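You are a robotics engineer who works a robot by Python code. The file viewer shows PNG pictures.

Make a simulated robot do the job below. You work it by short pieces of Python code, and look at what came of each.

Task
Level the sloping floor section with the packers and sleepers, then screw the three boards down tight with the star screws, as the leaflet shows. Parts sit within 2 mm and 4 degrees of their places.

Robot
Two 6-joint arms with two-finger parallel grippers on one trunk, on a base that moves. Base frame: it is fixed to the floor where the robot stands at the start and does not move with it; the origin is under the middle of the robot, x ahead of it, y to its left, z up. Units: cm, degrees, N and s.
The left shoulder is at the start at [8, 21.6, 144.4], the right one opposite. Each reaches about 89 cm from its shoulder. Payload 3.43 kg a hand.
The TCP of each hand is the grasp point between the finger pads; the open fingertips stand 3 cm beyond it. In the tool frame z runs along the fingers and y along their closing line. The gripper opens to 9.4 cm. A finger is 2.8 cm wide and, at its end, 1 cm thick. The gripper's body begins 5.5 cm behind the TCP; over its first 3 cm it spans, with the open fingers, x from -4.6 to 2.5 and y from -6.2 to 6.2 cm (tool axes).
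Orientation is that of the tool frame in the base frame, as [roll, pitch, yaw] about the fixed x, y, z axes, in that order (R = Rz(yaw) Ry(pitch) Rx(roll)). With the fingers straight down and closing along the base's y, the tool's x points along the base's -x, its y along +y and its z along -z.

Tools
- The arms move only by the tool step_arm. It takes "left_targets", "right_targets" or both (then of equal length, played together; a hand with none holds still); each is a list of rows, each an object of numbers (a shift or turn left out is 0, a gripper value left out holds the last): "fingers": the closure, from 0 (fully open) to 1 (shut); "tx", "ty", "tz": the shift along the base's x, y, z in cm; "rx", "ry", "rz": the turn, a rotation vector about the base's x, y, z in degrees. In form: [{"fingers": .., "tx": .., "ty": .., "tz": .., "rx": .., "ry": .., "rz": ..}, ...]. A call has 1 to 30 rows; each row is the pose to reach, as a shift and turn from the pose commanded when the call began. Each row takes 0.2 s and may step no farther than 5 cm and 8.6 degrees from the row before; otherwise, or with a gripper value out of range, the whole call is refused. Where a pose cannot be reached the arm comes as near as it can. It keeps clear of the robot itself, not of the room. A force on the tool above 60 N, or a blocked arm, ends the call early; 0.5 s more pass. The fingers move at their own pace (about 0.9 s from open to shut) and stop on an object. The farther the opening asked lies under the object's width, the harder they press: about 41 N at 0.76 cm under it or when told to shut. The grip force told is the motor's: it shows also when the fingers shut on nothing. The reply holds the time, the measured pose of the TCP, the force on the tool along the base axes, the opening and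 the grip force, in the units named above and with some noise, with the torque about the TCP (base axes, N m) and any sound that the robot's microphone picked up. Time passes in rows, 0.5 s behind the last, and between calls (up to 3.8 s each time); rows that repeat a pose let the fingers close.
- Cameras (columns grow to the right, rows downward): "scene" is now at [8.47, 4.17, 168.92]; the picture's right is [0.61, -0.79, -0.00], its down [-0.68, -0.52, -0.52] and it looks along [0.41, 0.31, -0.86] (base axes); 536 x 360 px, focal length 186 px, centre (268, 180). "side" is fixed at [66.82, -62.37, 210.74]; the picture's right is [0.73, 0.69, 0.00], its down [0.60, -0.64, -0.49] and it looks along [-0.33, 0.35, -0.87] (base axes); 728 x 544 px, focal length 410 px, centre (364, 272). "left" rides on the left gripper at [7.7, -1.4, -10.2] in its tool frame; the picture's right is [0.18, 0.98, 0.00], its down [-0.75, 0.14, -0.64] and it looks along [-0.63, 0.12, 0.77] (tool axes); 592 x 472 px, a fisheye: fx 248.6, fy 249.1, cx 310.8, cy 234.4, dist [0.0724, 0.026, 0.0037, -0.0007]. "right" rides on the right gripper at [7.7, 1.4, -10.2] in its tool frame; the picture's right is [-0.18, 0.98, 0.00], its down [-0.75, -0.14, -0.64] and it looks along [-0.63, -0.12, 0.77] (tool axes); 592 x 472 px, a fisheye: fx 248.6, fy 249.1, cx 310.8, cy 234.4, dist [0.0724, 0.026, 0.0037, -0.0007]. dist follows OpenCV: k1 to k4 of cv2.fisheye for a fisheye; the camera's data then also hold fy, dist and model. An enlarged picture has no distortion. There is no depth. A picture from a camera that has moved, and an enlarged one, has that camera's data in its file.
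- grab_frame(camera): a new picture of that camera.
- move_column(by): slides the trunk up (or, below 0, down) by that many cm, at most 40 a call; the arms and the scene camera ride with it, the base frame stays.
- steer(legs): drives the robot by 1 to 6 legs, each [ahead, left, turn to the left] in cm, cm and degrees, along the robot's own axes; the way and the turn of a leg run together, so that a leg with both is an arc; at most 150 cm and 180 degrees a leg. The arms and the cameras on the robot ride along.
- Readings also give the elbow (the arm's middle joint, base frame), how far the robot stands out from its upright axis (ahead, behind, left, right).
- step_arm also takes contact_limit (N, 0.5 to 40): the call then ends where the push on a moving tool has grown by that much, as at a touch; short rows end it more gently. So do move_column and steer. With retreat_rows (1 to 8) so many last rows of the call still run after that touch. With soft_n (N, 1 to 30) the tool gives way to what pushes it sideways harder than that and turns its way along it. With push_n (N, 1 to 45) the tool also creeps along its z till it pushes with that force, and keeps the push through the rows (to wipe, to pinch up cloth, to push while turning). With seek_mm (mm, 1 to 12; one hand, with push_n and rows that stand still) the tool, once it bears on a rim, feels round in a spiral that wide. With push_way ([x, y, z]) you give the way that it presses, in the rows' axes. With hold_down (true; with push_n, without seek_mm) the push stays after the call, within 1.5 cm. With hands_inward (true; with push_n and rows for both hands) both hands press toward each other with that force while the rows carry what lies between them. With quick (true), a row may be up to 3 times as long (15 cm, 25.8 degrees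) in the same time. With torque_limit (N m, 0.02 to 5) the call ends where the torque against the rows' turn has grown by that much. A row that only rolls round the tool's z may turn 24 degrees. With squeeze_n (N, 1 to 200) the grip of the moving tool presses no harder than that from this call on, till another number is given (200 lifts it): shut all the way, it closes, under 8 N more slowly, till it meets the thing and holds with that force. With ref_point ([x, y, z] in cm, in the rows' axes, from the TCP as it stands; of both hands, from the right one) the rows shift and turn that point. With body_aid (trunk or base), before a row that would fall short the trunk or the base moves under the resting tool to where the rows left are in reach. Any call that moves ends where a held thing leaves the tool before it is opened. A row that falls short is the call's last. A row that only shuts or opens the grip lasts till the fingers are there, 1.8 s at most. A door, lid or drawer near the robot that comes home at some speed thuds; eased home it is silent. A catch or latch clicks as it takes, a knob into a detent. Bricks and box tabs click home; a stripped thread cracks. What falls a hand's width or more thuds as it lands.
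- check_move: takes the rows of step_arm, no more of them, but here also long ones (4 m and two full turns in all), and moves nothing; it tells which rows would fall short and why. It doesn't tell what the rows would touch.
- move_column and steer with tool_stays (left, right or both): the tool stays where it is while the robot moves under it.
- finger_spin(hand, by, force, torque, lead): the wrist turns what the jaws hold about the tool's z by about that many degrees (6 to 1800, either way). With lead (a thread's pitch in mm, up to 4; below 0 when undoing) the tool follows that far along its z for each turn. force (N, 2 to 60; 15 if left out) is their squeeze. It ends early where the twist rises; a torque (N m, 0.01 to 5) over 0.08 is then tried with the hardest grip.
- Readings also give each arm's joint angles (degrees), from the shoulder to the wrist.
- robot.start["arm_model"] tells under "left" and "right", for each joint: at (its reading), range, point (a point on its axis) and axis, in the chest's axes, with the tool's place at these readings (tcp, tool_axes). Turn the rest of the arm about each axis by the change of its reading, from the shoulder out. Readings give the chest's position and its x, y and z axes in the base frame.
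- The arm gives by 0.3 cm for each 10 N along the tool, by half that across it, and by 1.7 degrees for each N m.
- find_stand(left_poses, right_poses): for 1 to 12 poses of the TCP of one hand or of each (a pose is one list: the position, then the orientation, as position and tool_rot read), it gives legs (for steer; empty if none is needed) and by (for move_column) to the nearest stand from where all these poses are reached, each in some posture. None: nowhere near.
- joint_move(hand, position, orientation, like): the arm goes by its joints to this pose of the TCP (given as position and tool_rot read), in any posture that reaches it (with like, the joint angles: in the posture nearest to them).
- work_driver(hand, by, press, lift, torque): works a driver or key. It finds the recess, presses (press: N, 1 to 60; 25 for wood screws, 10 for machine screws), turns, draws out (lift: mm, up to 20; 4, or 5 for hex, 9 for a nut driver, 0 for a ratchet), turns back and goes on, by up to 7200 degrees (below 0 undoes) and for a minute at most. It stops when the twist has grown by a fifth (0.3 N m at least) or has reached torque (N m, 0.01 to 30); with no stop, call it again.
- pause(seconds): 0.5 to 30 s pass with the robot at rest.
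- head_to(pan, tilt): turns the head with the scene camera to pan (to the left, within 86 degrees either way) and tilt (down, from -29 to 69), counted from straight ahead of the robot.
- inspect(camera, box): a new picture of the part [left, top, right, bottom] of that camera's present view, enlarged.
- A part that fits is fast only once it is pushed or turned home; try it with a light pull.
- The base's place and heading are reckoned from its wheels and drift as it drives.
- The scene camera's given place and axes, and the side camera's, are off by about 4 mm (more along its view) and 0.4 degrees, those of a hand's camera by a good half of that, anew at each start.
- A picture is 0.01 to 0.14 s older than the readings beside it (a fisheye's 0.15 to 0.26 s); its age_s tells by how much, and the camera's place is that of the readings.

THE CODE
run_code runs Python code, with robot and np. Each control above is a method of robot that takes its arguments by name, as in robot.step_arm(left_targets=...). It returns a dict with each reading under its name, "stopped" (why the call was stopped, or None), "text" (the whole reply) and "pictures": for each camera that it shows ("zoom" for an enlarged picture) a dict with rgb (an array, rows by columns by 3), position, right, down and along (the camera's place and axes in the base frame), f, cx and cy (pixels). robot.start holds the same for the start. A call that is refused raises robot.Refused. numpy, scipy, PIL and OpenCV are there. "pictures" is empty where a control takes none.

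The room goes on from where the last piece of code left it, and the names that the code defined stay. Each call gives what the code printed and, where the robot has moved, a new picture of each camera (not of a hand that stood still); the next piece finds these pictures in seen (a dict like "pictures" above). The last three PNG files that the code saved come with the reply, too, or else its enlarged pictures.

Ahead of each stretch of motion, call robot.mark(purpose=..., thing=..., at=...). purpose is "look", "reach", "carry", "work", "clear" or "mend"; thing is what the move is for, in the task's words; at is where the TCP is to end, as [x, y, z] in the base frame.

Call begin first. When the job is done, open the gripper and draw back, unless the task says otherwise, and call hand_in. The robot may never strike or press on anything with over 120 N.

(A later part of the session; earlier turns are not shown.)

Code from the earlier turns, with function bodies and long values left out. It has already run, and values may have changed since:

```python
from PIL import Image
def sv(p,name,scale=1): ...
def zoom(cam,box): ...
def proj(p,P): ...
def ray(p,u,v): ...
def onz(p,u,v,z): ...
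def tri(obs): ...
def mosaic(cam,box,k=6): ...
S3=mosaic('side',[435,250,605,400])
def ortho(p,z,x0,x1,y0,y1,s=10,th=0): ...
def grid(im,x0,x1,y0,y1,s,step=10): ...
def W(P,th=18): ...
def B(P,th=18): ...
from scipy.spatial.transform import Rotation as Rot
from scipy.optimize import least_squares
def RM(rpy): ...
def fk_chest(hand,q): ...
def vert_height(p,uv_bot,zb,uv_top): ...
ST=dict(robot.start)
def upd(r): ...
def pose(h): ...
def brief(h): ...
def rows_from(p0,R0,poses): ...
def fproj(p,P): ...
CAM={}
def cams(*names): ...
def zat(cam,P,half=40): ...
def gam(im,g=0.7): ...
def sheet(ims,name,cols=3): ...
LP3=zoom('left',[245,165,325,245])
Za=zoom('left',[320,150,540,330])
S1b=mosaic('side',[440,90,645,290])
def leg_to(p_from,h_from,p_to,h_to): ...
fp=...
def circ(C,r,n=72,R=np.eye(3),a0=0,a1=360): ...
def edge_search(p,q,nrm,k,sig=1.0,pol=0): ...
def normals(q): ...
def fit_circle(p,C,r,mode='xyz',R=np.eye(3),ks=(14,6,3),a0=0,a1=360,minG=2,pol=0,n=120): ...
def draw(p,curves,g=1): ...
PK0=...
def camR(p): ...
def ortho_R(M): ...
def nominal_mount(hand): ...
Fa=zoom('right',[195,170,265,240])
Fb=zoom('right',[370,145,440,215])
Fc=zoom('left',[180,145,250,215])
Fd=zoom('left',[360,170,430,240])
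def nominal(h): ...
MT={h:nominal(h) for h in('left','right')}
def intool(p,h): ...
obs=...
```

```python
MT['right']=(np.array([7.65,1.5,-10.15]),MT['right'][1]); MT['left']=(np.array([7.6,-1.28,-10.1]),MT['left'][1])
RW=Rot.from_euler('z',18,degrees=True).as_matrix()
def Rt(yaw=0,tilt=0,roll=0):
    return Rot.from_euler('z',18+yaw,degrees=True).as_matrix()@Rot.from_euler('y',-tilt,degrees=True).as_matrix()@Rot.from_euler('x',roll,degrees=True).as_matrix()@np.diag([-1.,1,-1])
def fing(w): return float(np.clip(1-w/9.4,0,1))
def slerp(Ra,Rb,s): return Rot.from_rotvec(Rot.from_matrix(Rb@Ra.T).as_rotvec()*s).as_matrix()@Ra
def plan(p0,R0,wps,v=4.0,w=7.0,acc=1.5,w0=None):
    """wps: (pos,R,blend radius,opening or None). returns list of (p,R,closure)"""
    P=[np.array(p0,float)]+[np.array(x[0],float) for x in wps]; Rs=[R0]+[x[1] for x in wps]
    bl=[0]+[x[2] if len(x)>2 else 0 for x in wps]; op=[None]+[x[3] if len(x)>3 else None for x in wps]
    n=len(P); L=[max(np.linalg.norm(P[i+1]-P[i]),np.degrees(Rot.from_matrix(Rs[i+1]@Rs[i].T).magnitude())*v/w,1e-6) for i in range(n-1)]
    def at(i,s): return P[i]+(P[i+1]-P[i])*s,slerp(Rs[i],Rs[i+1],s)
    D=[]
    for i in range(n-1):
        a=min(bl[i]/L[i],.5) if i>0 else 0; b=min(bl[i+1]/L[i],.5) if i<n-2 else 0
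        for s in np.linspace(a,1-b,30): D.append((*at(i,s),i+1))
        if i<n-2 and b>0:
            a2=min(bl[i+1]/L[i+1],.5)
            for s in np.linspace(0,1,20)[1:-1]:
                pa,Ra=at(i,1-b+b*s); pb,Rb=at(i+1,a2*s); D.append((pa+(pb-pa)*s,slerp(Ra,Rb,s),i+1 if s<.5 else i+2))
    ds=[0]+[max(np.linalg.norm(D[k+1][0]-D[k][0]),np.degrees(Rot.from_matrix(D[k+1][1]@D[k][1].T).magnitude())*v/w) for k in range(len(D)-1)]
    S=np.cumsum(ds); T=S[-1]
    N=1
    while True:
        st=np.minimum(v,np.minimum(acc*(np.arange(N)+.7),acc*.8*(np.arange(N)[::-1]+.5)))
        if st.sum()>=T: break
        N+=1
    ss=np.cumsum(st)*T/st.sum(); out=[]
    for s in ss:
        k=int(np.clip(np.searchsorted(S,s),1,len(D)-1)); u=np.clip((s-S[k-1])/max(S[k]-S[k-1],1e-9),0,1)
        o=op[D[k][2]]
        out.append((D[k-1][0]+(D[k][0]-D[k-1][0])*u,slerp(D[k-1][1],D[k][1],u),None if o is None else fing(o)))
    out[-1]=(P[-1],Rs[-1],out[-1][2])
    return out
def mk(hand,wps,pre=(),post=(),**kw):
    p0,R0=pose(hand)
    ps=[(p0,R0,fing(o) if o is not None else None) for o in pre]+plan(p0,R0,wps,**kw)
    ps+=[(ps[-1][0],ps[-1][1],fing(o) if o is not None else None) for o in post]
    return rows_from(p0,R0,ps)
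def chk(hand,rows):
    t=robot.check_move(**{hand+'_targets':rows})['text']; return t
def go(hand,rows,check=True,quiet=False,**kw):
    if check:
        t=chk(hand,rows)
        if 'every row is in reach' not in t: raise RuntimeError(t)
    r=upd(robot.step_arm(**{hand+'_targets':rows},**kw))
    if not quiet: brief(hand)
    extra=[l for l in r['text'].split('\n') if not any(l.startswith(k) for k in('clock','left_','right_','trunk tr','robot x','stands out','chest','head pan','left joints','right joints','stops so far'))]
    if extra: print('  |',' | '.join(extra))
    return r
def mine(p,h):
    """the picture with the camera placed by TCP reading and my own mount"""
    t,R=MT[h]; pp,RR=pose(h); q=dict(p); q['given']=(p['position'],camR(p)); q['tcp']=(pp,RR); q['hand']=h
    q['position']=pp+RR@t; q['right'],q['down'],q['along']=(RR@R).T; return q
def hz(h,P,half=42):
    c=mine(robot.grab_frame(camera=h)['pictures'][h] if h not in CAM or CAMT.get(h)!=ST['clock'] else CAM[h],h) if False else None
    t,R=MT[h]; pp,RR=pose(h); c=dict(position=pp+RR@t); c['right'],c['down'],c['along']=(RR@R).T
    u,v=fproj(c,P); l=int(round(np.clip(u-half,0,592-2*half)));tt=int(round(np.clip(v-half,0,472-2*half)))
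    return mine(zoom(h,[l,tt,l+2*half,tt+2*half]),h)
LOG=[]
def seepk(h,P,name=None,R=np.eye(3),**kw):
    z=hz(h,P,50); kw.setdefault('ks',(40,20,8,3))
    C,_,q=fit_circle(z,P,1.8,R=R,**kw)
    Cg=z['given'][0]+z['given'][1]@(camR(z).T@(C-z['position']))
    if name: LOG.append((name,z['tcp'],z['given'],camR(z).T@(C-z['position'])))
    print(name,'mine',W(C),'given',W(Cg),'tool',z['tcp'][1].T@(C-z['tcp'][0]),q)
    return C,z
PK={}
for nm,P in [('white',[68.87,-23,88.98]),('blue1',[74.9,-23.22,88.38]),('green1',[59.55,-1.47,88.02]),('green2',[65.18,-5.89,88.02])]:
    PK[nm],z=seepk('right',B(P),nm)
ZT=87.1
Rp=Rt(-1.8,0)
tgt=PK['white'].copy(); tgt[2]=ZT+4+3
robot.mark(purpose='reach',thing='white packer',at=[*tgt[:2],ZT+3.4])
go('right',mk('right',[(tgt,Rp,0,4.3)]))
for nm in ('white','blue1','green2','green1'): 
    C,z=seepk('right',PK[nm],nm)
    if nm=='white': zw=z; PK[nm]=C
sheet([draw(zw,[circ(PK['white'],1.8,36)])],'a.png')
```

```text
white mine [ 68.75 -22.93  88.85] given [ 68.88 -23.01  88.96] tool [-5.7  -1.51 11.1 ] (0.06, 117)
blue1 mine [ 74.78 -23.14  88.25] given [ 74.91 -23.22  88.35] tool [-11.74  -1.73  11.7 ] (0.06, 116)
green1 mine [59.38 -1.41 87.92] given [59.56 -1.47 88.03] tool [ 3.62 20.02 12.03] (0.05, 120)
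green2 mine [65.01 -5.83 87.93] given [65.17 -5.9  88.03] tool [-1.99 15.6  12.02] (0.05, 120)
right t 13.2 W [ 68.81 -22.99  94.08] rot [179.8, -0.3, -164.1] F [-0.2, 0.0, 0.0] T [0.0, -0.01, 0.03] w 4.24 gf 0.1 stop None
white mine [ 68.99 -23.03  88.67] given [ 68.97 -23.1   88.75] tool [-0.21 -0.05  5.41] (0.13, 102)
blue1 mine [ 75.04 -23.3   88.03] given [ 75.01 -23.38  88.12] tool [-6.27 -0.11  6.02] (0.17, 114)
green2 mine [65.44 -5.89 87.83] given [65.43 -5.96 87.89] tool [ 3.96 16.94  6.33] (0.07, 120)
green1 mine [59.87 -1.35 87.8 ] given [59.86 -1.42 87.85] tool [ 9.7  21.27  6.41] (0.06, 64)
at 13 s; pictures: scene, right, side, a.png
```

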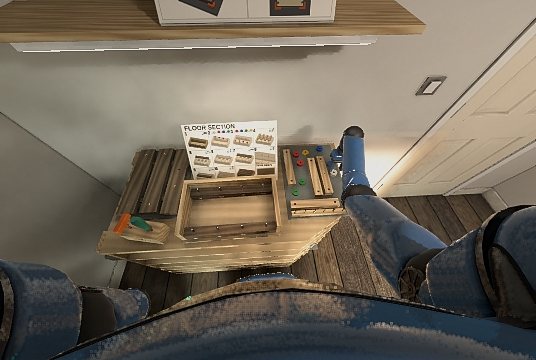

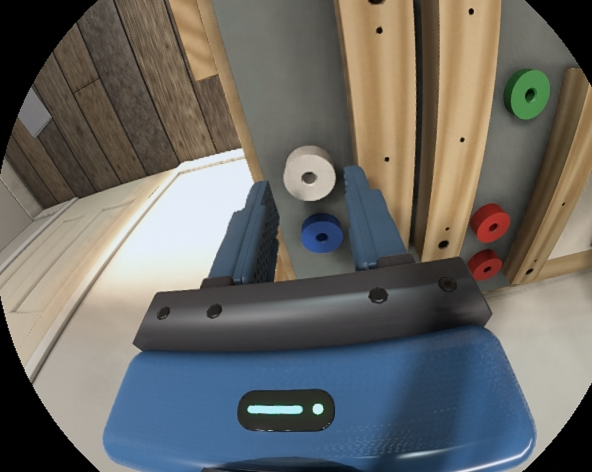

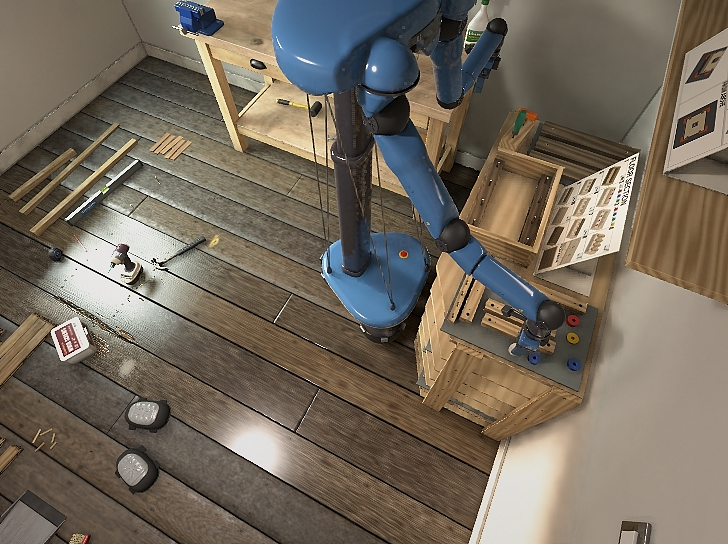

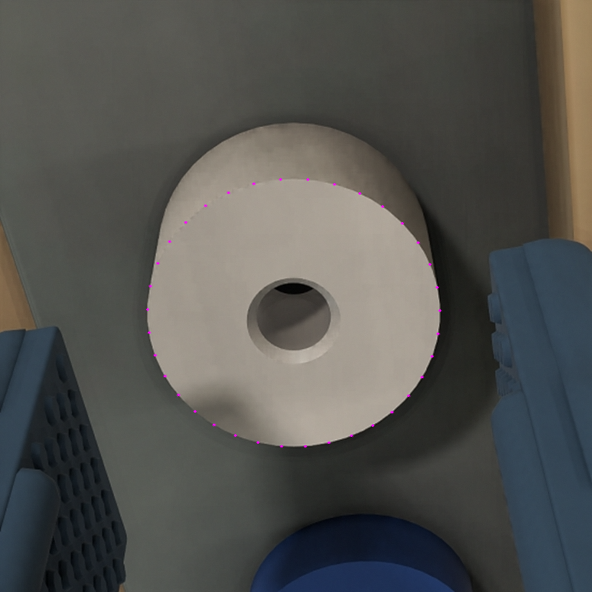

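```python
r=robot.grab_frame(camera='right'); print({k:v for k,v in r['pictures']['right'].items() if k!='rgb'}, r.get('taken'))
print({k:v for k,v in seen['right'].items() if k!='rgb'})
print(zw['given'])
for nm in ('white','blue1','green2','green1'): 
    C,z=seepk('right',PK[nm],nm)
C,z=seepk('right',B([77.1,-6.6,88.6]),'red1'); PK['red1']=C
C,z=seepk('right',B([83.5,-5.3,88.6]),'red2'); PK['red2']=C
```

```text
{'position': array([ 64.82,  -1.34, 104.35]), 'right': array([-0.09,  1.  ,  0.  ]), 'down': array([0.77, 0.07, 0.64]), 'along': array([ 0.64,  0.06, -0.77]), 'f': 248.6, 'cx': 310.8, 'cy': 234.4, 'fy': 249.1, 'dist': array([ 0.07,  0.03,  0.  , -0.  ]), 'model': 'fisheye', 'age_s': 0.207} 
{'position': array([ 64.82,  -1.34, 104.35]), 'right': array([-0.09,  1.  ,  0.  ]), 'down': array([0.77, 0.07, 0.64]), 'along': array([ 0.64,  0.06, -0.77]), 'f': 248.6, 'cx': 310.8, 'cy': 234.4, 'fy': 249.1, 'dist': array([ 0.07,  0.03,  0.  , -0.  ]), 'model': 'fisheye', 'age_s': 0.207}
(array([ 64.82,  -1.34, 104.35]), array([[-0.09,  0.77,  0.64],
       [ 1.  ,  0.07,  0.06],
       [ 0.  ,  0.64, -0.77]]))
white mine [ 68.99 -23.03  88.68] given [ 68.97 -23.1   88.76] tool [-0.21 -0.05  5.4 ] (0.16, 107)
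blue1 mine [ 75.04 -23.3   88.03] given [ 75.01 -23.38  88.12] tool [-6.26 -0.11  6.02] (0.17, 114)
green2 mine [65.44 -5.89 87.83] given [65.43 -5.96 87.89] tool [ 3.96 16.94  6.33] (0.07, 120)
green1 mine [59.87 -1.35 87.79] given [59.86 -1.42 87.85] tool [ 9.7  21.28  6.41] (0.06, 64)
red1 mine [77.21 -7.12 88.35] given [77.2  -7.2  88.43] tool [-7.84 16.15  5.74] (0.14, 118)
red2 mine [83.54 -6.01 88.33] given [83.53 -6.09 88.41] tool [-14.13  17.49   5.74] (0.15, 114)
at 13 s; pictures: 211_zoom.png, 212_zoom.png, 213_zoom.png
```

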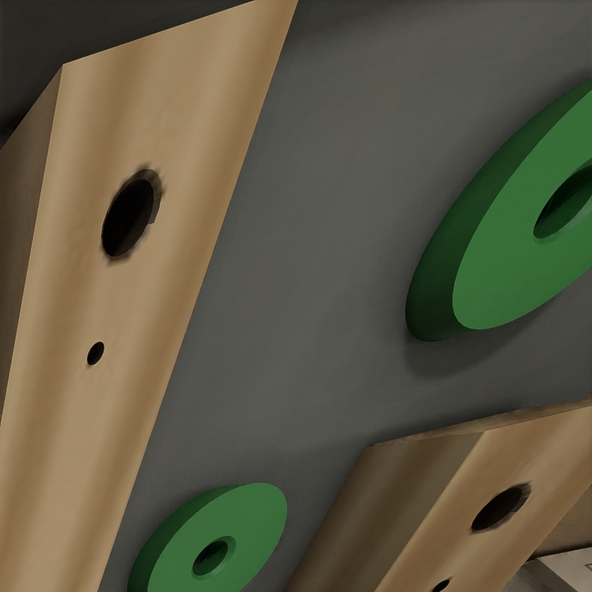

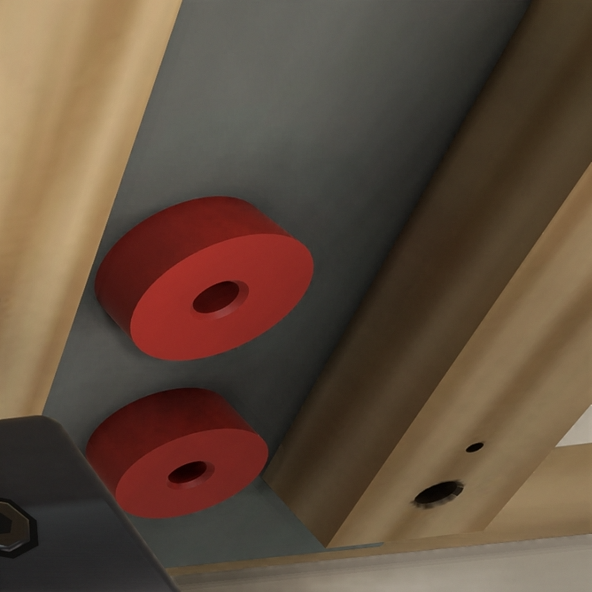

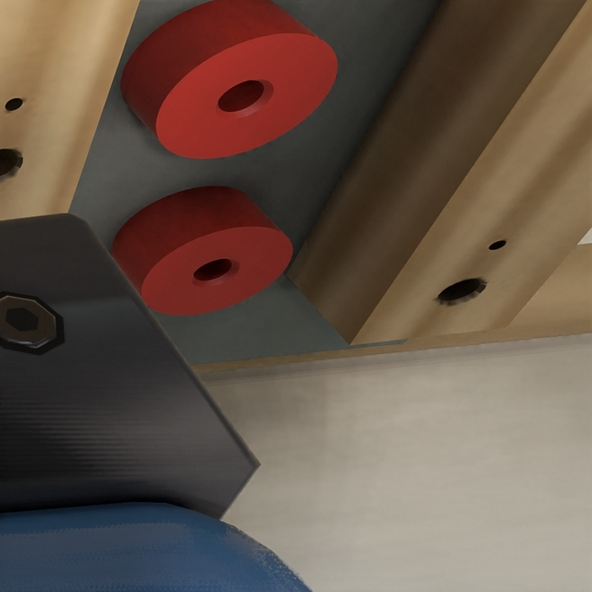

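```python
def kabsch(A,Bm):
    a,b=A.mean(0),Bm.mean(0); U,_,Vt=np.linalg.svd((Bm-b).T@(A-a)); D=np.diag([1,1,np.linalg.det(U@Vt)]); R=U@D@Vt
    return R,b-R@a
names=['white','blue1','green1','green2']
v1={l[0]:l for l in LOG[:4]}; v2={l[0]:l for l in LOG[8:12]}
A=np.array([v2[n][3] for n in names]);Bm=np.array([v1[n][3] for n in names])
R,t=kabsch(A,Bm); print((A@R.T+t-Bm).round(3))
g1=v1['white'][2];g2=v2['white'][2]
print('seen motion', W(g1[1]@t), Rot.from_matrix(RW.T@g1[1]@R@g1[1].T@RW).as_rotvec(degrees=True))
print('given motion',W(g2[0]-g1[0]),Rot.from_matrix(RW.T@g2[1]@g1[1].T@RW).as_rotvec(degrees=True))
t1=v1['white'][1];t2=v2['white'][1]
print('tcp motion',W(t2[0]+t2[1]@MT['right'][0]-t1[0]-t1[1]@MT['right'][0]),Rot.from_matrix(RW.T@t2[1]@t1[1].T@RW).as_rotvec(degrees=True))
print(ST['right_joint angles'],ST['chest position'],ST['chest axes'])
def fk(h):
    p,R,_=fk_chest(h,ST[h+'_joint angles']); Rc=np.array(ST['chest axes']).T
    return np.array(ST['chest position'])+Rc@p,Rc@R
p,R=fk('right'); print(W(p),Rot.from_matrix(R).as_euler('xyz',degrees=True))
```

```text
[[-0.01  0.01 -0.01]
 [-0.01  0.    0.02]
 [ 0.04 -0.03  0.01]
 [-0.02  0.01 -0.02]]
seen motion [ 5.59 -1.27 -5.65] [ 0.03  0.2  -1.53]
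given motion [ 5.7  -1.32 -5.86] [ 0.17  0.23 -2.13]
tcp motion [ 5.89 -1.3  -5.82] [ 0.21  0.3  -2.2 ]
[18.5, 38.9, 0.0, 50.8, 0.1, -90.0, -16.5] [1.04, 17.98, 144.42] [[0.9511, 0.309, -0.0002], [-0.309, 0.9511, 0.0], [0.0002, 0.0001, 1.0]]
[ 68.83 -22.92  94.19] [ 179.82   -0.26 -164.  ]
at 13 s; pictures: none, as the robot has not moved
```

```python
upd(robot.pause(seconds=0.5)); brief('right')
for nm in ('white','blue1','green1','green2'): 
    C,z=seepk('right',PK[nm],nm)
v2={l[0]:l for l in LOG[-4:]}
def cmpviews(v1,v2,names):
    A=np.array([v2[n][3] for n in names]);Bm=np.array([v1[n][3] for n in names])
    R,t=kabsch(A,Bm); print('res',np.abs(A@R.T+t-Bm).max().round(3))
    g1=v1[names[0]][2];g2=v2[names[0]][2]
    print('seen motion', W(g1[1]@t), Rot.from_matrix(RW.T@g1[1]@R@g1[1].T@RW).as_rotvec(degrees=True))
    print('given motion',W(g2[0]-g1[0]),Rot.from_matrix(RW.T@g2[1]@g1[1].T@RW).as_rotvec(degrees=True))
    t1=v1[names[0]][1];t2=v2[names[0]][1]
    print('tcp motion',W(t2[0]+t2[1]@MT['right'][0]-t1[0]-t1[1]@MT['right'][0]),Rot.from_matrix(RW.T@t2[1]@t1[1].T@RW).as_rotvec(degrees=True))
cmpviews(v1,v2,names)
Image.new('RGB',(8,8)).save('a.png')
```

```text
right t 13.7 W [ 68.8  -22.97  94.11] rot [179.9, -0.2, -164.0] F [-0.1, 0.4, -0.1] T [0.01, -0.05, 0.0] w 4.24 gf 0.0 stop None
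white mine [ 68.8  -22.98  88.88] given [ 68.69 -23.01  88.99] tool [-0.03 -0.02  5.23] (0.08, 110)
blue1 mine [ 74.84 -23.19  88.26] given [ 74.73 -23.22  88.39] tool [-6.07 -0.02  5.83] (0.07, 115)
green1 mine [59.46 -1.45 87.93] given [59.37 -1.46 88.  ] tool [10.06 21.18  6.25] (0.05, 57)
green2 mine [65.08 -5.88 87.94] given [64.99 -5.9  88.03] tool [ 4.29 16.95  6.21] (0.04, 120)
res 0.004
seen motion [ 5.78 -1.27 -5.83] [ 0.14  0.17 -2.05]
given motion [ 5.57 -1.23 -5.82] [ 0.03  0.1  -2.04]
tcp motion [ 5.85 -1.28 -5.81] [ 0.1  0.2 -2.1]
at 14 s; pictures: scene, side, a.png
```

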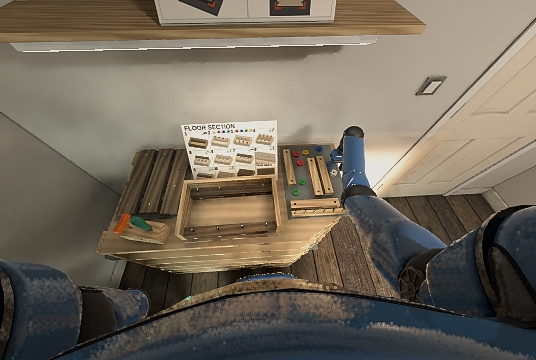

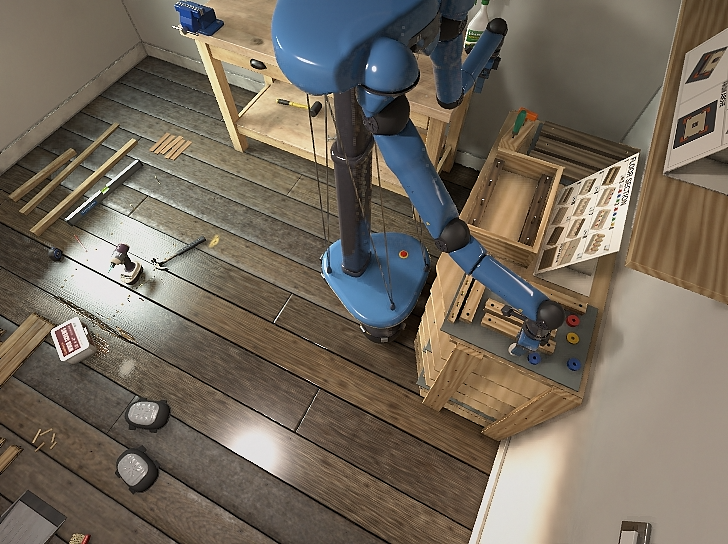

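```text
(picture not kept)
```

```python
ZT=87.07
for nm in ('white','blue1','green1','green2'): PK[nm]=[l for l in LOG if l[0]==nm][-1]; 
def logpos(l): 
    pp,RR=l[1]; t,R=MT['right']; return pp+RR@(t+R@l[3])
for nm in ('white','blue1','green1','green2'): PK[nm]=logpos(PK[nm])
for nm in ('red1','red2'): PK[nm],_=seepk('right',PK[nm],nm)
tgt=PK['white'].copy(); tgt[2]=ZT+3.4
go('right',mk('right',[(tgt,Rp)],v=1.0),contact_limit=8)
assert ST['stopped'] is None
go('right',[dict(fingers=1.0)],squeeze_n=20)
```

```text
red1 mine [76.86 -6.99 88.53] given [76.76 -7.02 88.63] tool [-7.52 16.25  5.58] (0.06, 118)
red2 mine [83.16 -5.82 88.53] given [83.07 -5.86 88.65] tool [-13.78  17.63   5.56] (0.06, 115)
right t 15.6 W [ 68.78 -23.1   90.57] rot [179.9, 0.3, -163.5] F [-0.4, -0.4, 0.5] T [0.01, 0.0, -0.01] w 4.24 gf 0.1 stop None
right t 16.6 W [ 68.78 -23.08  90.59] rot [179.9, 0.3, -163.5] F [0.3, 0.7, 0.8] T [0.03, 0.0, 0.02] w 3.46 gf 17.3 stop None
at 17 s; pictures: scene, right, side, 220_zoom.png, 221_zoom.png
```

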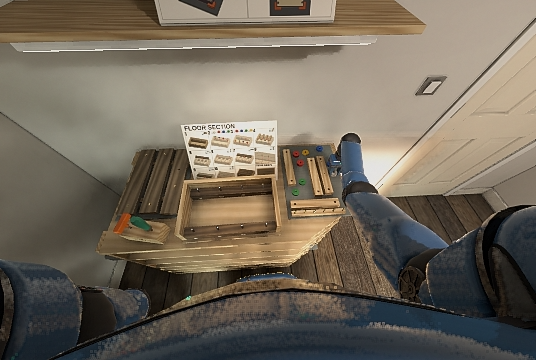

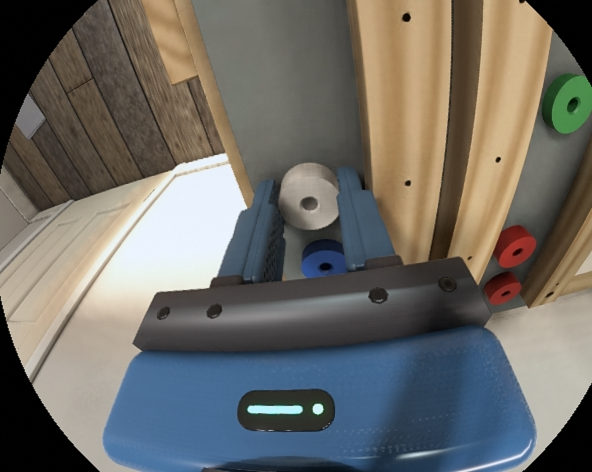

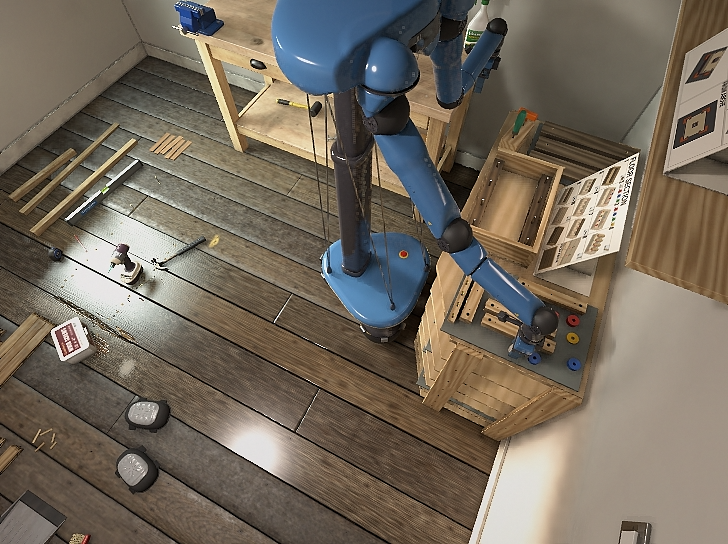

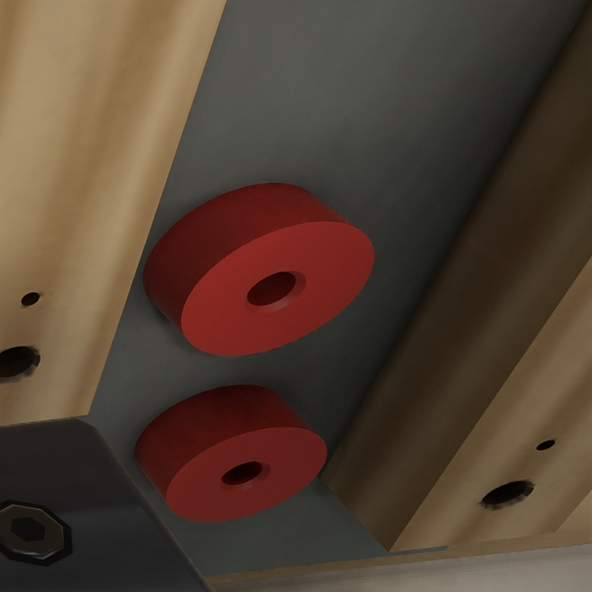

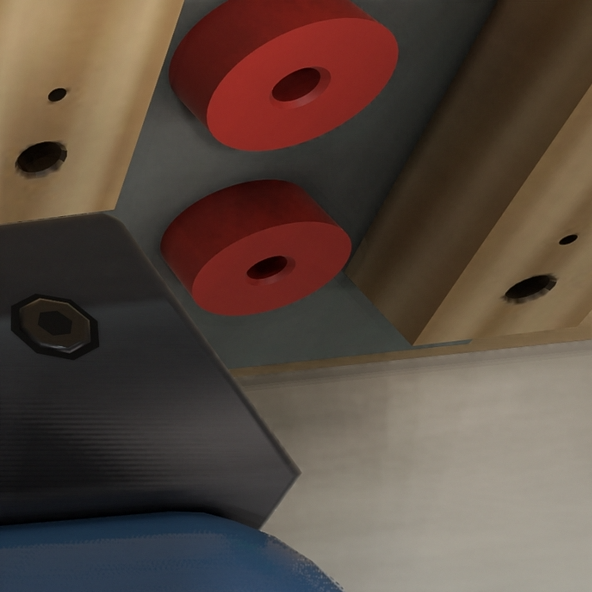

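```python
CMD={'right':(B([68.75,-22.94,90.43]),RM([180.1,0.2,-163.6])),'left':pose('left')}
def mk(hand,wps,pre=(),post=(),rel=False,**kw):
    p0,R0=pose(hand) if rel else CMD[hand]
    ps=[(p0,R0,fing(o) if o is not None else None) for o in pre]+plan(p0,R0,wps,**kw)
    ps+=[(ps[-1][0],ps[-1][1],fing(o) if o is not None else None) for o in post]
    return rows_from(p0,R0,ps)
def adv(hand,rows,r):
    if r['stopped'] is not None: CMD[hand]=pose(hand); return
    w=rows[-1]; p,R=CMD[hand]
    CMD[hand]=(p+np.array([w.get(k,0) for k in('tx','ty','tz')]),Rot.from_rotvec([w.get(k,0) for k in('rx','ry','rz')],degrees=True).as_matrix()@R)
def extra(r):
    ex=[l for l in r['text'].split('\n') if not any(l.startswith(k) for k in('clock','left_','right_','trunk tr','robot x','stands out','chest','head pan','left joints','right joints','stops so far'))]
    if ex: print('  |',' | '.join(ex))
def go(hand,rows,check=True,quiet=False,**kw):
    if check:
        t=chk(hand,rows)
        if 'every row is in reach' not in t: raise RuntimeError(t)
    r=upd(robot.step_arm(**{hand+'_targets':rows},**kw)); adv(hand,rows,r)
    if not quiet:
        brief(hand); p,R=pose(hand); print('   err',W(p-CMD[hand][0]),RW.T@Rot.from_matrix(R@CMD[hand][1].T).as_rotvec(degrees=True))
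    extra(r); return r
S2_=(None,None)
Cw,z=seepk('right',PK['white'],'white_in',ks=(20,8,3))
p,R=pose('right'); GR=R
robot.mark(purpose='carry',thing='white packer',at=B([61.5,14.7,93.2]).tolist())
rows=mk('right',[(B([68.7,-22.9,97]),Rp,5),(B([63,-2,102.5]),Rt(-.5),10),(B([62.0,14.5,102.5]),Rt(-.3))],post=S2_)
print(len(rows)); go('right',rows)
PIN0={'B1':[61.55,45.3],'B2':[61.55,35.1],'B3':[61.55,24.9],'B4':[61.55,14.7],'F1':[42.55,45.3],'F2':[42.55,35.1],'F3':[42.55,24.9],'F4':[42.55,14.7]}
VP={k:hz('right',B([*PIN0[k],93]),42) for k in('B4','B3','B2','B1')}
sheet([gam(v['rgb'],.8) for v in VP.values()],'a.png',2)
```

```text
white_in mine [ 68.76 -23.05  88.9 ] given [ 68.72 -23.08  88.84] tool [0.03 0.03 1.69] (0.11, 85)
16
right t 19.8 W [ 62.08  14.37 102.56] rot [179.9, 0.0, -162.6] F [-0.8, 0.3, -1.3] T [0.0, -0.01, 0.0] w 3.46 gf 17.0 stop None
   err [ 0.08 -0.13  0.06] [ 0.1 -0.  -0.3]
at 20 s; pictures: scene, right, side, a.png
```

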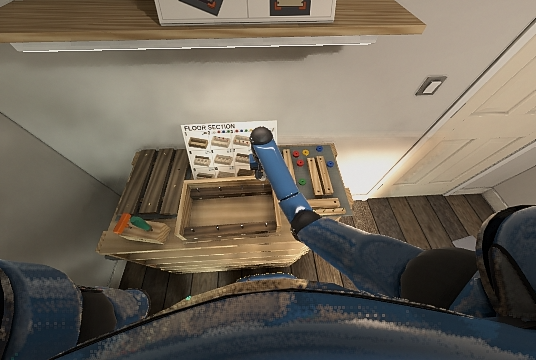

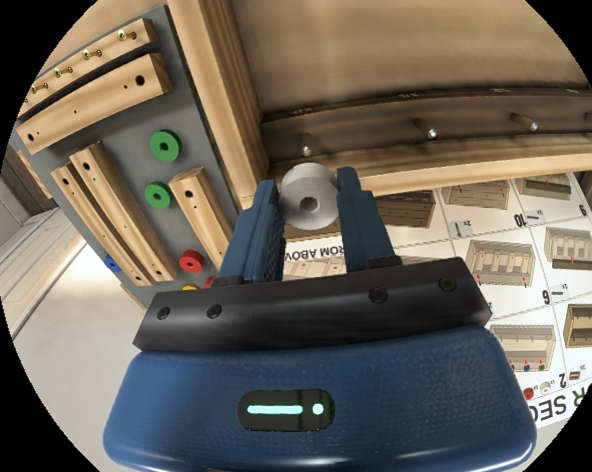

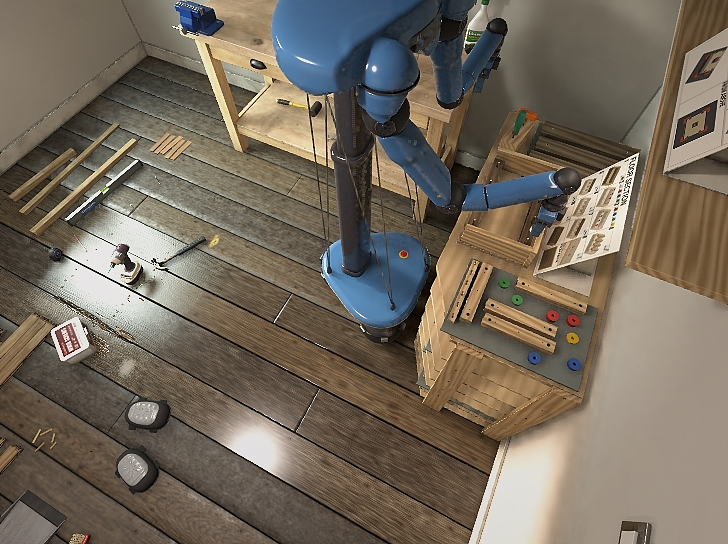

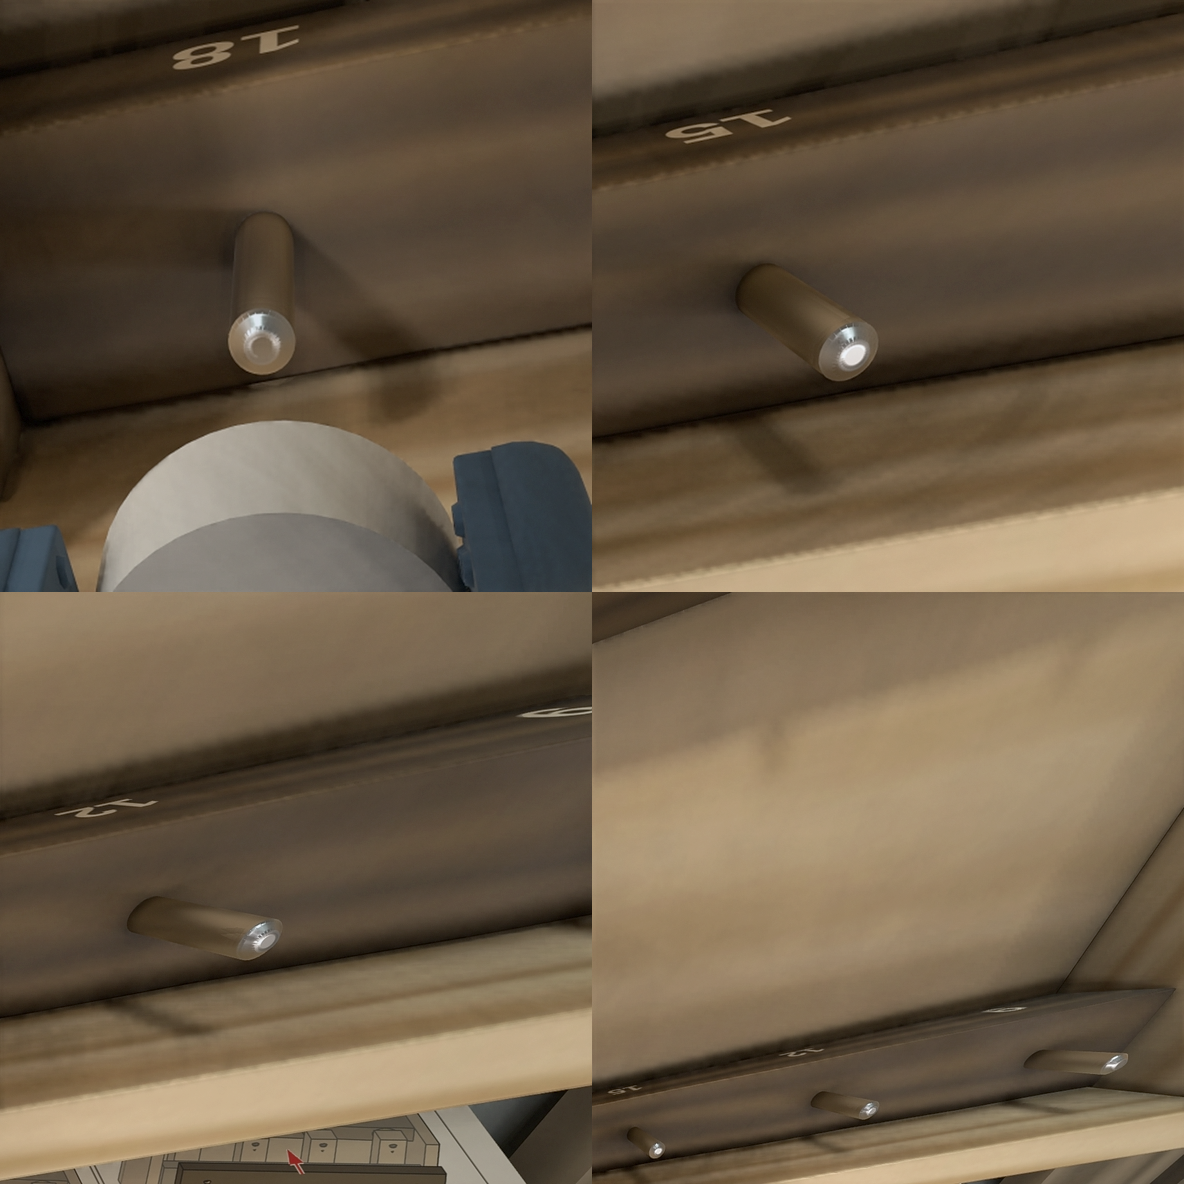

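```python
uvs={'B4':(262,341),'B3':(849-592,350),'B2':(260,939-592),'B1':(1113-592,1063-592)}
ims=[];PINc={}
for k in uvs:
    C,_,q=fit_circle(VP[k],onz(VP[k],*uvs[k],93.6),.4,ks=(4,3,2),n=60); print(k,W(C),q); PINc[k]=C
    C2,r_,q=fit_circle(VP[k],onz(VP[k],*uvs[k],93.6),.4,'xyr',ks=(4,3,2),n=60); print('   ',W(C2),round(r_,3),q)
    ims.append(draw(VP[k],[circ(C,.4,16)],.8))
sheet(ims,'a.png',2)
C,_,q=fit_circle(LP3,onz(LP3,281,477,93.6),.4,ks=(4,3,2),n=60); print('left view B3',W(C),q)
Cw,z=seepk('right',pose('right')[0]+[0,0,-1.69],'white_in',ks=(20,8,3))
for nm in ('green1','green2','red1'): seepk('right',PK[nm],nm)
# side camera registration
side_obs={}
for k,v in PK0.items():
    C,r_,q=fit_circle(S3,v,1.81,'xyr',ks=(5,3,2)); side_obs[k]=proj(S3,C)
def corr_cam(p,x):
    q=dict(p); R=Rot.from_rotvec(x[3:],degrees=True).as_matrix()
    q['position']=p['position']+x[:3]; q['right'],q['down'],q['along']=(R@camR(p)).T; return q
f=lambda x:np.concatenate([np.concatenate([(proj(corr_cam(S3,x),PK[k])-side_obs[k])/.7 for k in PK]),x[:3]/.5,x[3:]/.4])
s=least_squares(f,np.zeros(6)); XS=s.x; print(XS,s.fun.round(1))
for k in uvs:
    X,e=tri([(corr_cam(S1b,XS),*fp[k][1]),(VP[k],*{'B4':(262,346),'B3':(853-592,354),'B2':(264,941-592),'B1':(1117-592,1064-592)}[k])]); print(k,W(X),np.round(e,2))
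```

```text
B4 [61.29 14.3  94.35] (0.08, 60)
    [61.57 14.23 93.6 ] 0.416 (0.08, 60)
B3 [61.37 24.29 94.35] (0.07, 53)
    [61.65 24.63 93.6 ] 0.416 (0.07, 53)
B2 [61.38 34.12 94.48] (0.1, 42)
    [61.72 35.   93.6 ] 0.419 (0.1, 42)
B1 [61.38 43.68 94.69] (0.17, 43)
    [61.8  45.37 93.6 ] 0.424 (0.17, 43)
left view B3 [62.5  23.9  92.97] (0.4, 31)
white_in mine [ 62.06  14.4  100.86] given [ 62.02  14.49 101.04] tool [0.01 0.03 1.7 ] (0.2, 86)
green1 mine [59.3  -1.54 87.94] given [59.26 -1.44 88.12] tool [  2.61 -15.96  14.59] (0.05, 120)
green2 mine [64.91 -5.97 87.94] given [64.88 -5.87 88.12] tool [ -3.05 -20.33  14.58] (0.05, 120)
red1 mine [76.65 -7.06 88.58] given [76.62 -6.97 88.75] tool [-14.8  -21.3   13.95] (0.1, 118)
[-0.41  0.04  0.11 -0.03  0.28 -0.53] [-0.4 -0.6  0.1 -0.2 -0.3  0.  -0.1  0.2  0.2  0.3  0.4  0.3 -0.8  0.1  0.2 -0.1  0.7 -1.3]
B4 [61.39 14.31 94.37] [0.06 0.06]
B3 [61.5  24.45 94.19] [0.03 0.03]
B2 [61.63 34.74 93.93] [0.03 0.03]
B1 [61.63 44.64 94.14] [0.03 0.03]
at 20 s; pictures: a.png
```

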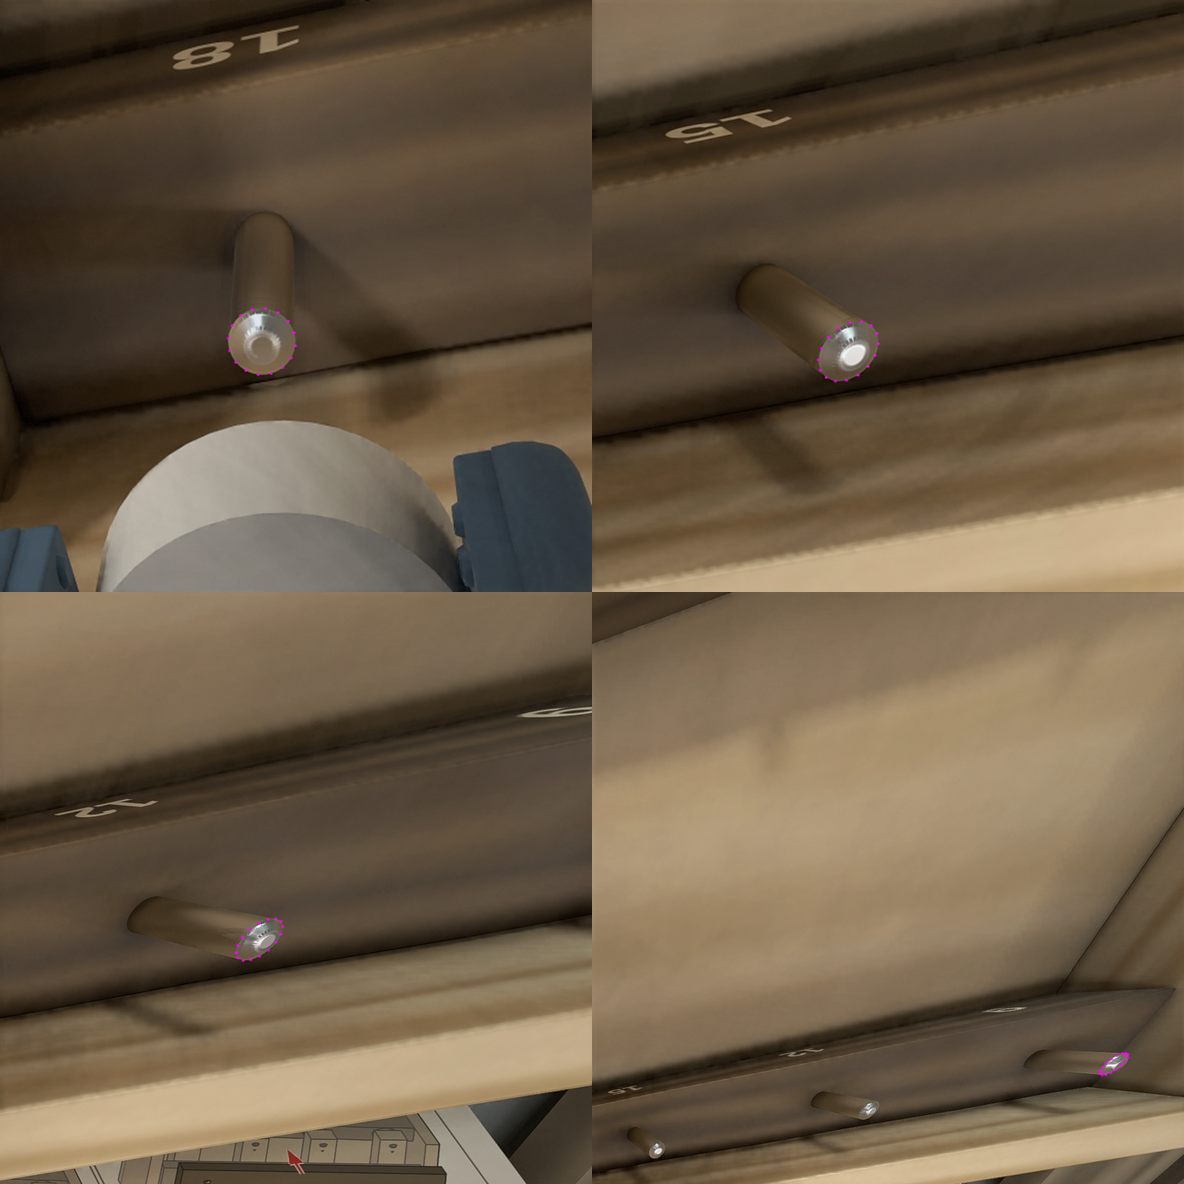

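```python
GOOD=[l for i,l in enumerate(LOG) if i<4 or i>=14]
GOOD=[l for l in GOOD if not l[0].endswith('_in')]
print([l[0] for l in GOOD])
MT0=dict(MT)
def calib(hand,logs,st=(.1,.03,.15),verbose=True):
    names=sorted({l[0] for l in logs}); keys=[]
    for l in logs:
        k=tuple(np.round(l[1][0],3))
        if k not in keys: keys.append(k)
    t0,R0=MT0[hand]
    X0={n:np.mean([l[1][0]+l[1][1]@(t0+R0@l[3]) for l in logs if l[0]==n],0) for n in names}
    def un(x):
        R=Rot.from_rotvec(x[3:6],degrees=True).as_matrix(); c=np.array([0,0,3.])
        return c+R@(t0-c)+x[:3],R@R0
    def f(x):
        t,R=un(x); out=[x[:3]/st,x[3:6]/.4]; V=x[6+3*len(names):].reshape(-1,6)
        out.append((V/[.025,.025,.025,.06,.06,.06]).ravel())
        for l in logs:
            i=names.index(l[0]); X=X0[l[0]]+x[6+3*i:9+3*i]; v=V[keys.index(tuple(np.round(l[1][0],3)))]
            pp=l[1][0]+v[:3];RR=Rot.from_rotvec(v[3:],degrees=True).as_matrix()@l[1][1]
            c=R.T@(RR.T@(X-pp)-t); d=l[3]/np.linalg.norm(l[3]); e=c-l[3]; ea=e@d
            sd=l[4] if len(l)>4 else .003
            out.append((e-ea*d)/(.0004*np.linalg.norm(c))+ea*d/(sd*np.linalg.norm(c)))
        return np.concatenate(out)
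    s=least_squares(f,np.zeros(6+3*len(names)+6*len(keys)),loss='soft_l1')
    MT[hand]=un(s.x)
    if verbose: print('mount',s.x[:6].round(3),'cost',round(s.cost,1),'n',len(s.fun),'max',np.abs(s.fun).max().round(1))
    return {n:X0[n]+s.x[6+3*i:9+3*i] for i,n in enumerate(names)}
X=calib('right',GOOD)
for k in X: print(k,W(X[k])); PK[k]=X[k]
def remine(z):
    t,R=MT[z['hand']]; pp,RR=z['tcp']; z['position']=pp+RR@t; z['right'],z['down'],z['along']=(RR@R).T; return z
for k in VP:
    remine(VP[k]); C2,r_,q=fit_circle(VP[k],onz(VP[k],*uvs[k],94.0),.41,'xyr',ks=(4,3,2),n=60); PINc[k]=C2; print(k,W(C2))
def foot(p,C,uv):
    d=ray(p,*uv);o=p['position'];t=((C-o)[:2]@d[:2])/(d[:2]@d[:2]); return o+t*d
print(W(foot(VP['B4'],PINc['B4'],(264,238))),W(foot(VP['B3'],PINc['B3'],(760-592,290))),W(foot(VP['B2'],PINc['B2'],(146,913-592))),W(foot(VP['B1'],PINc['B1'],(1038-592,1060-592))))
```

```text
['white', 'blue1', 'green1', 'green2', 'white', 'blue1', 'green1', 'green2', 'red1', 'red2', 'green1', 'green2', 'red1']
mount [ 0.01 -0.    0.   -0.06 -0.25 -0.16] cost 3.5 n 63 max 1.6
blue1 [ 74.83 -23.16  88.29]
green1 [59.38 -1.48 87.93]
green2 [65.01 -5.88 87.95]
red1 [76.77 -6.98 88.61]
red2 [83.1  -5.76 88.61]
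white [ 68.79 -22.97  88.87]
B4 [61.43 14.27 94.  ]
B3 [61.49 24.45 94.  ]
B2 [61.53 34.62 94.  ]
B1 [61.58 44.79 94.  ]
[61.43 14.27 90.2 ] [61.5  24.44 90.54] [61.51 34.63 90.83] [61.62 44.78 91.33]
at 20 s; pictures: none, as the robot has not moved
```

```python
PIN={k:PINc[k].copy() for k in PINc}
JZ={'B4':90.2,'B3':90.5,'B2':90.8,'B1':91.1,'F4':90.5,'F3':90.8,'F2':91.1,'F1':91.4}
def inhand(hand,guess_tool,Rlevel,thick,name):
    p,R=pose(hand); Rn=R@Rlevel.T
    C,z=seepk(hand,p+R@np.array(guess_tool),None,R=Rn,ks=(20,8,3))
    return R.T@(C-Rn[:,2]*thick-p),z
def put_packer(hand,G,Rl,pin,cl=6):
    P=PIN[pin]
    at=lambda z:np.r_[P[:2],z]-Rl@G
    go(hand,mk(hand,[(at(97.0),Rl,1.5),(at(94.8),Rl)],v=2.5,post=(None,)))
    go(hand,mk(hand,[(at(94.45),Rl,.2),(at(JZ[pin]-.2),Rl)],v=1.0,rel=True),contact_limit=cl)
    p,R=pose(hand); print('packer bottom',W(p+R@G),'pin',W(P))
Rl=Rot.from_euler('z',-.3+1.5,degrees=True).as_matrix()@GR
G,z=inhand('right',[0,0,1.7],Rl,1.8,'white'); print(G)
put_packer('right',G,Rl,'B4')
```

```text
None mine [ 62.02  14.41 100.9 ] given [ 61.99  14.5  101.09] tool [0.06 0.03 1.66] (0.15, 90)
[0.07 0.03 3.46]
right t 21.0 W [61.52 14.26 98.32] rot [180.0, 0.3, -162.6] F [-0.7, -1.1, -0.2] T [0.03, 0.0, 0.0] w 3.46 gf 16.9 stop None
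   err [0.03 0.02 0.06] [-0.1  0.  -0.3]
right t 22.1 W [61.5  14.31 97.84] rot [180.0, 0.3, -162.1] F [-0.5, -0.6, -0.9] T [0.01, 0.0, 0.01] w 3.43 gf 16.9 stop stopped in row 2 (right hand): the force on the tool changed by as much as was asked; the commanded pose now lies on the row's line, as far along as the tool got
   err [0. 0. 0.] [0. 0. 0.]
  | stopped in row 2 (right hand): the force on the tool changed by as much as was asked; the commanded pose now lies on the row's line, as far along as the tool got
packer bottom [61.45 14.34 94.38] pin [61.43 14.27 94.  ]
at 22 s; pictures: scene, right, side, 239_zoom.png
```

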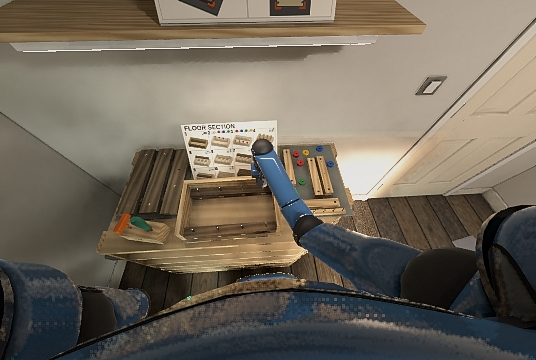

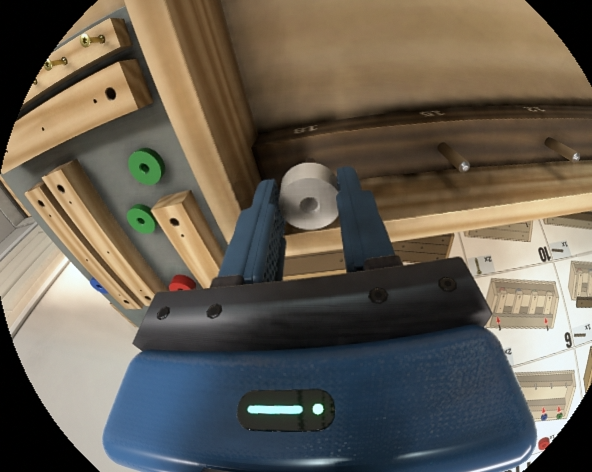

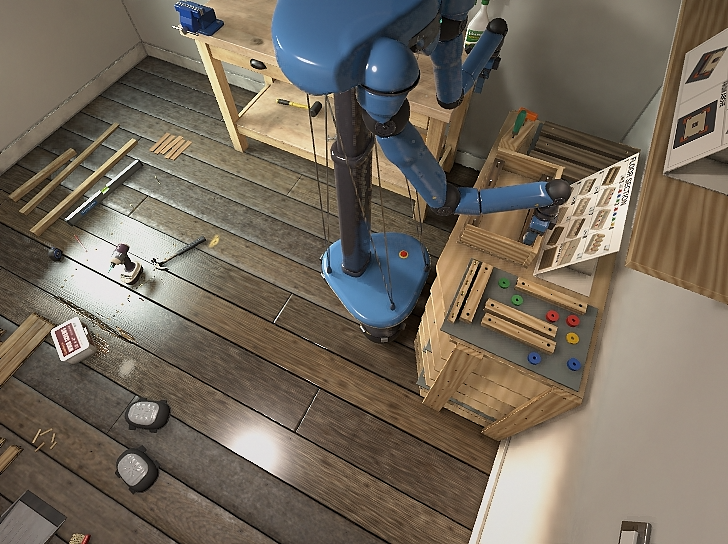

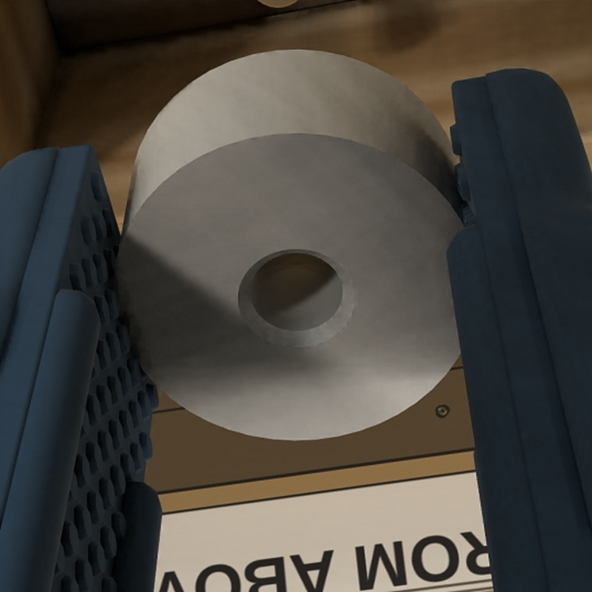

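```python
G2,z=inhand('right',[0,0,1.7],Rl,1.8,'white'); print(G2)
VP2={k:hz('right',PIN[k],42) for k in('B3','B2')}
ims=[draw(z,[])]
for k in VP2:
    C,r_,q=fit_circle(VP2[k],PIN[k],.41,'xyr',ks=(10,4,2),n=60)
    X,e=tri([(VP2[k],*proj(VP2[k],C)),(VP[k],*proj(VP[k],PINc[k]))]); print(k,W(C),round(r_,3),q,'tri',W(X),np.round(e,3))
    ims.append(draw(VP2[k],[circ(C,r_,16)],.8))
cams('scene','side')
ims.append(zat('scene',PIN['B4'],20)['rgb']); ims.append(zat('side',PIN['B4'],30)['rgb'])
sheet(ims,'a.png',3)
```

```text
None mine [61.63 14.3  95.94] given [61.72 14.09 96.11] tool [-0.12 -0.    1.9 ] (0.92, 50)
[-0.11 -0.01  3.7 ]
B3 [61.45 24.43 94.  ] 0.316 (0.29, 17) tri [61.56 24.55 93.81] [0.01 0.01]
B2 [61.54 34.65 94.  ] 0.329 (0.42, 18) tri [61.5  34.54 94.08] [0. 0.]
at 22 s; pictures: none, as the robot has not moved
```

```python
upd(robot.pause(seconds=0.5)); brief('right')
G2,z=inhand('right',[0,0,1.7],Rl,1.8,'white'); print(G2)
VP2={k:hz('right',PIN[k],42) for k in('B3','B2')}
ims=[draw(z,[])]
for k in VP2:
    C,r_,q=fit_circle(VP2[k],PIN[k],.41,'xy',ks=(10,4,2),n=60)
    X,e=tri([(VP2[k],*proj(VP2[k],C)),(VP[k],*proj(VP[k],PINc[k]))]); print(k,W(C),round(r_,3),q,'tri',W(X),np.round(e,3))
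    ims.append(draw(VP2[k],[circ(C,r_,16)],.8))
cams('scene','side')
ims.append(zat('scene',PIN['B4'],20)['rgb']); ims.append(zat('side',PIN['B4'],30)['rgb'])
sheet(ims,'d.png',3)
```

```text
right t 22.6 W [61.52 14.33 97.81] rot [180.0, 0.2, -162.1] F [-1.2, 0.4, -0.3] T [0.01, 0.0, 0.01] w 3.42 gf 19.9 stop None
None mine [61.68 14.32 95.86] given [61.76 14.11 96.05] tool [-0.15 -0.01  1.95] (0.78, 56)
[-0.14 -0.02  3.75]
B3 [61.36 24.43 94.  ] 0.41 (0.53, 11) tri [61.64 24.7  93.52] [0.04 0.04]
B2 [61.47 34.59 94.  ] 0.41 (0.36, 19) tri [61.57 34.79 93.85] [0.02 0.02]
at 23 s; pictures: scene, side
```

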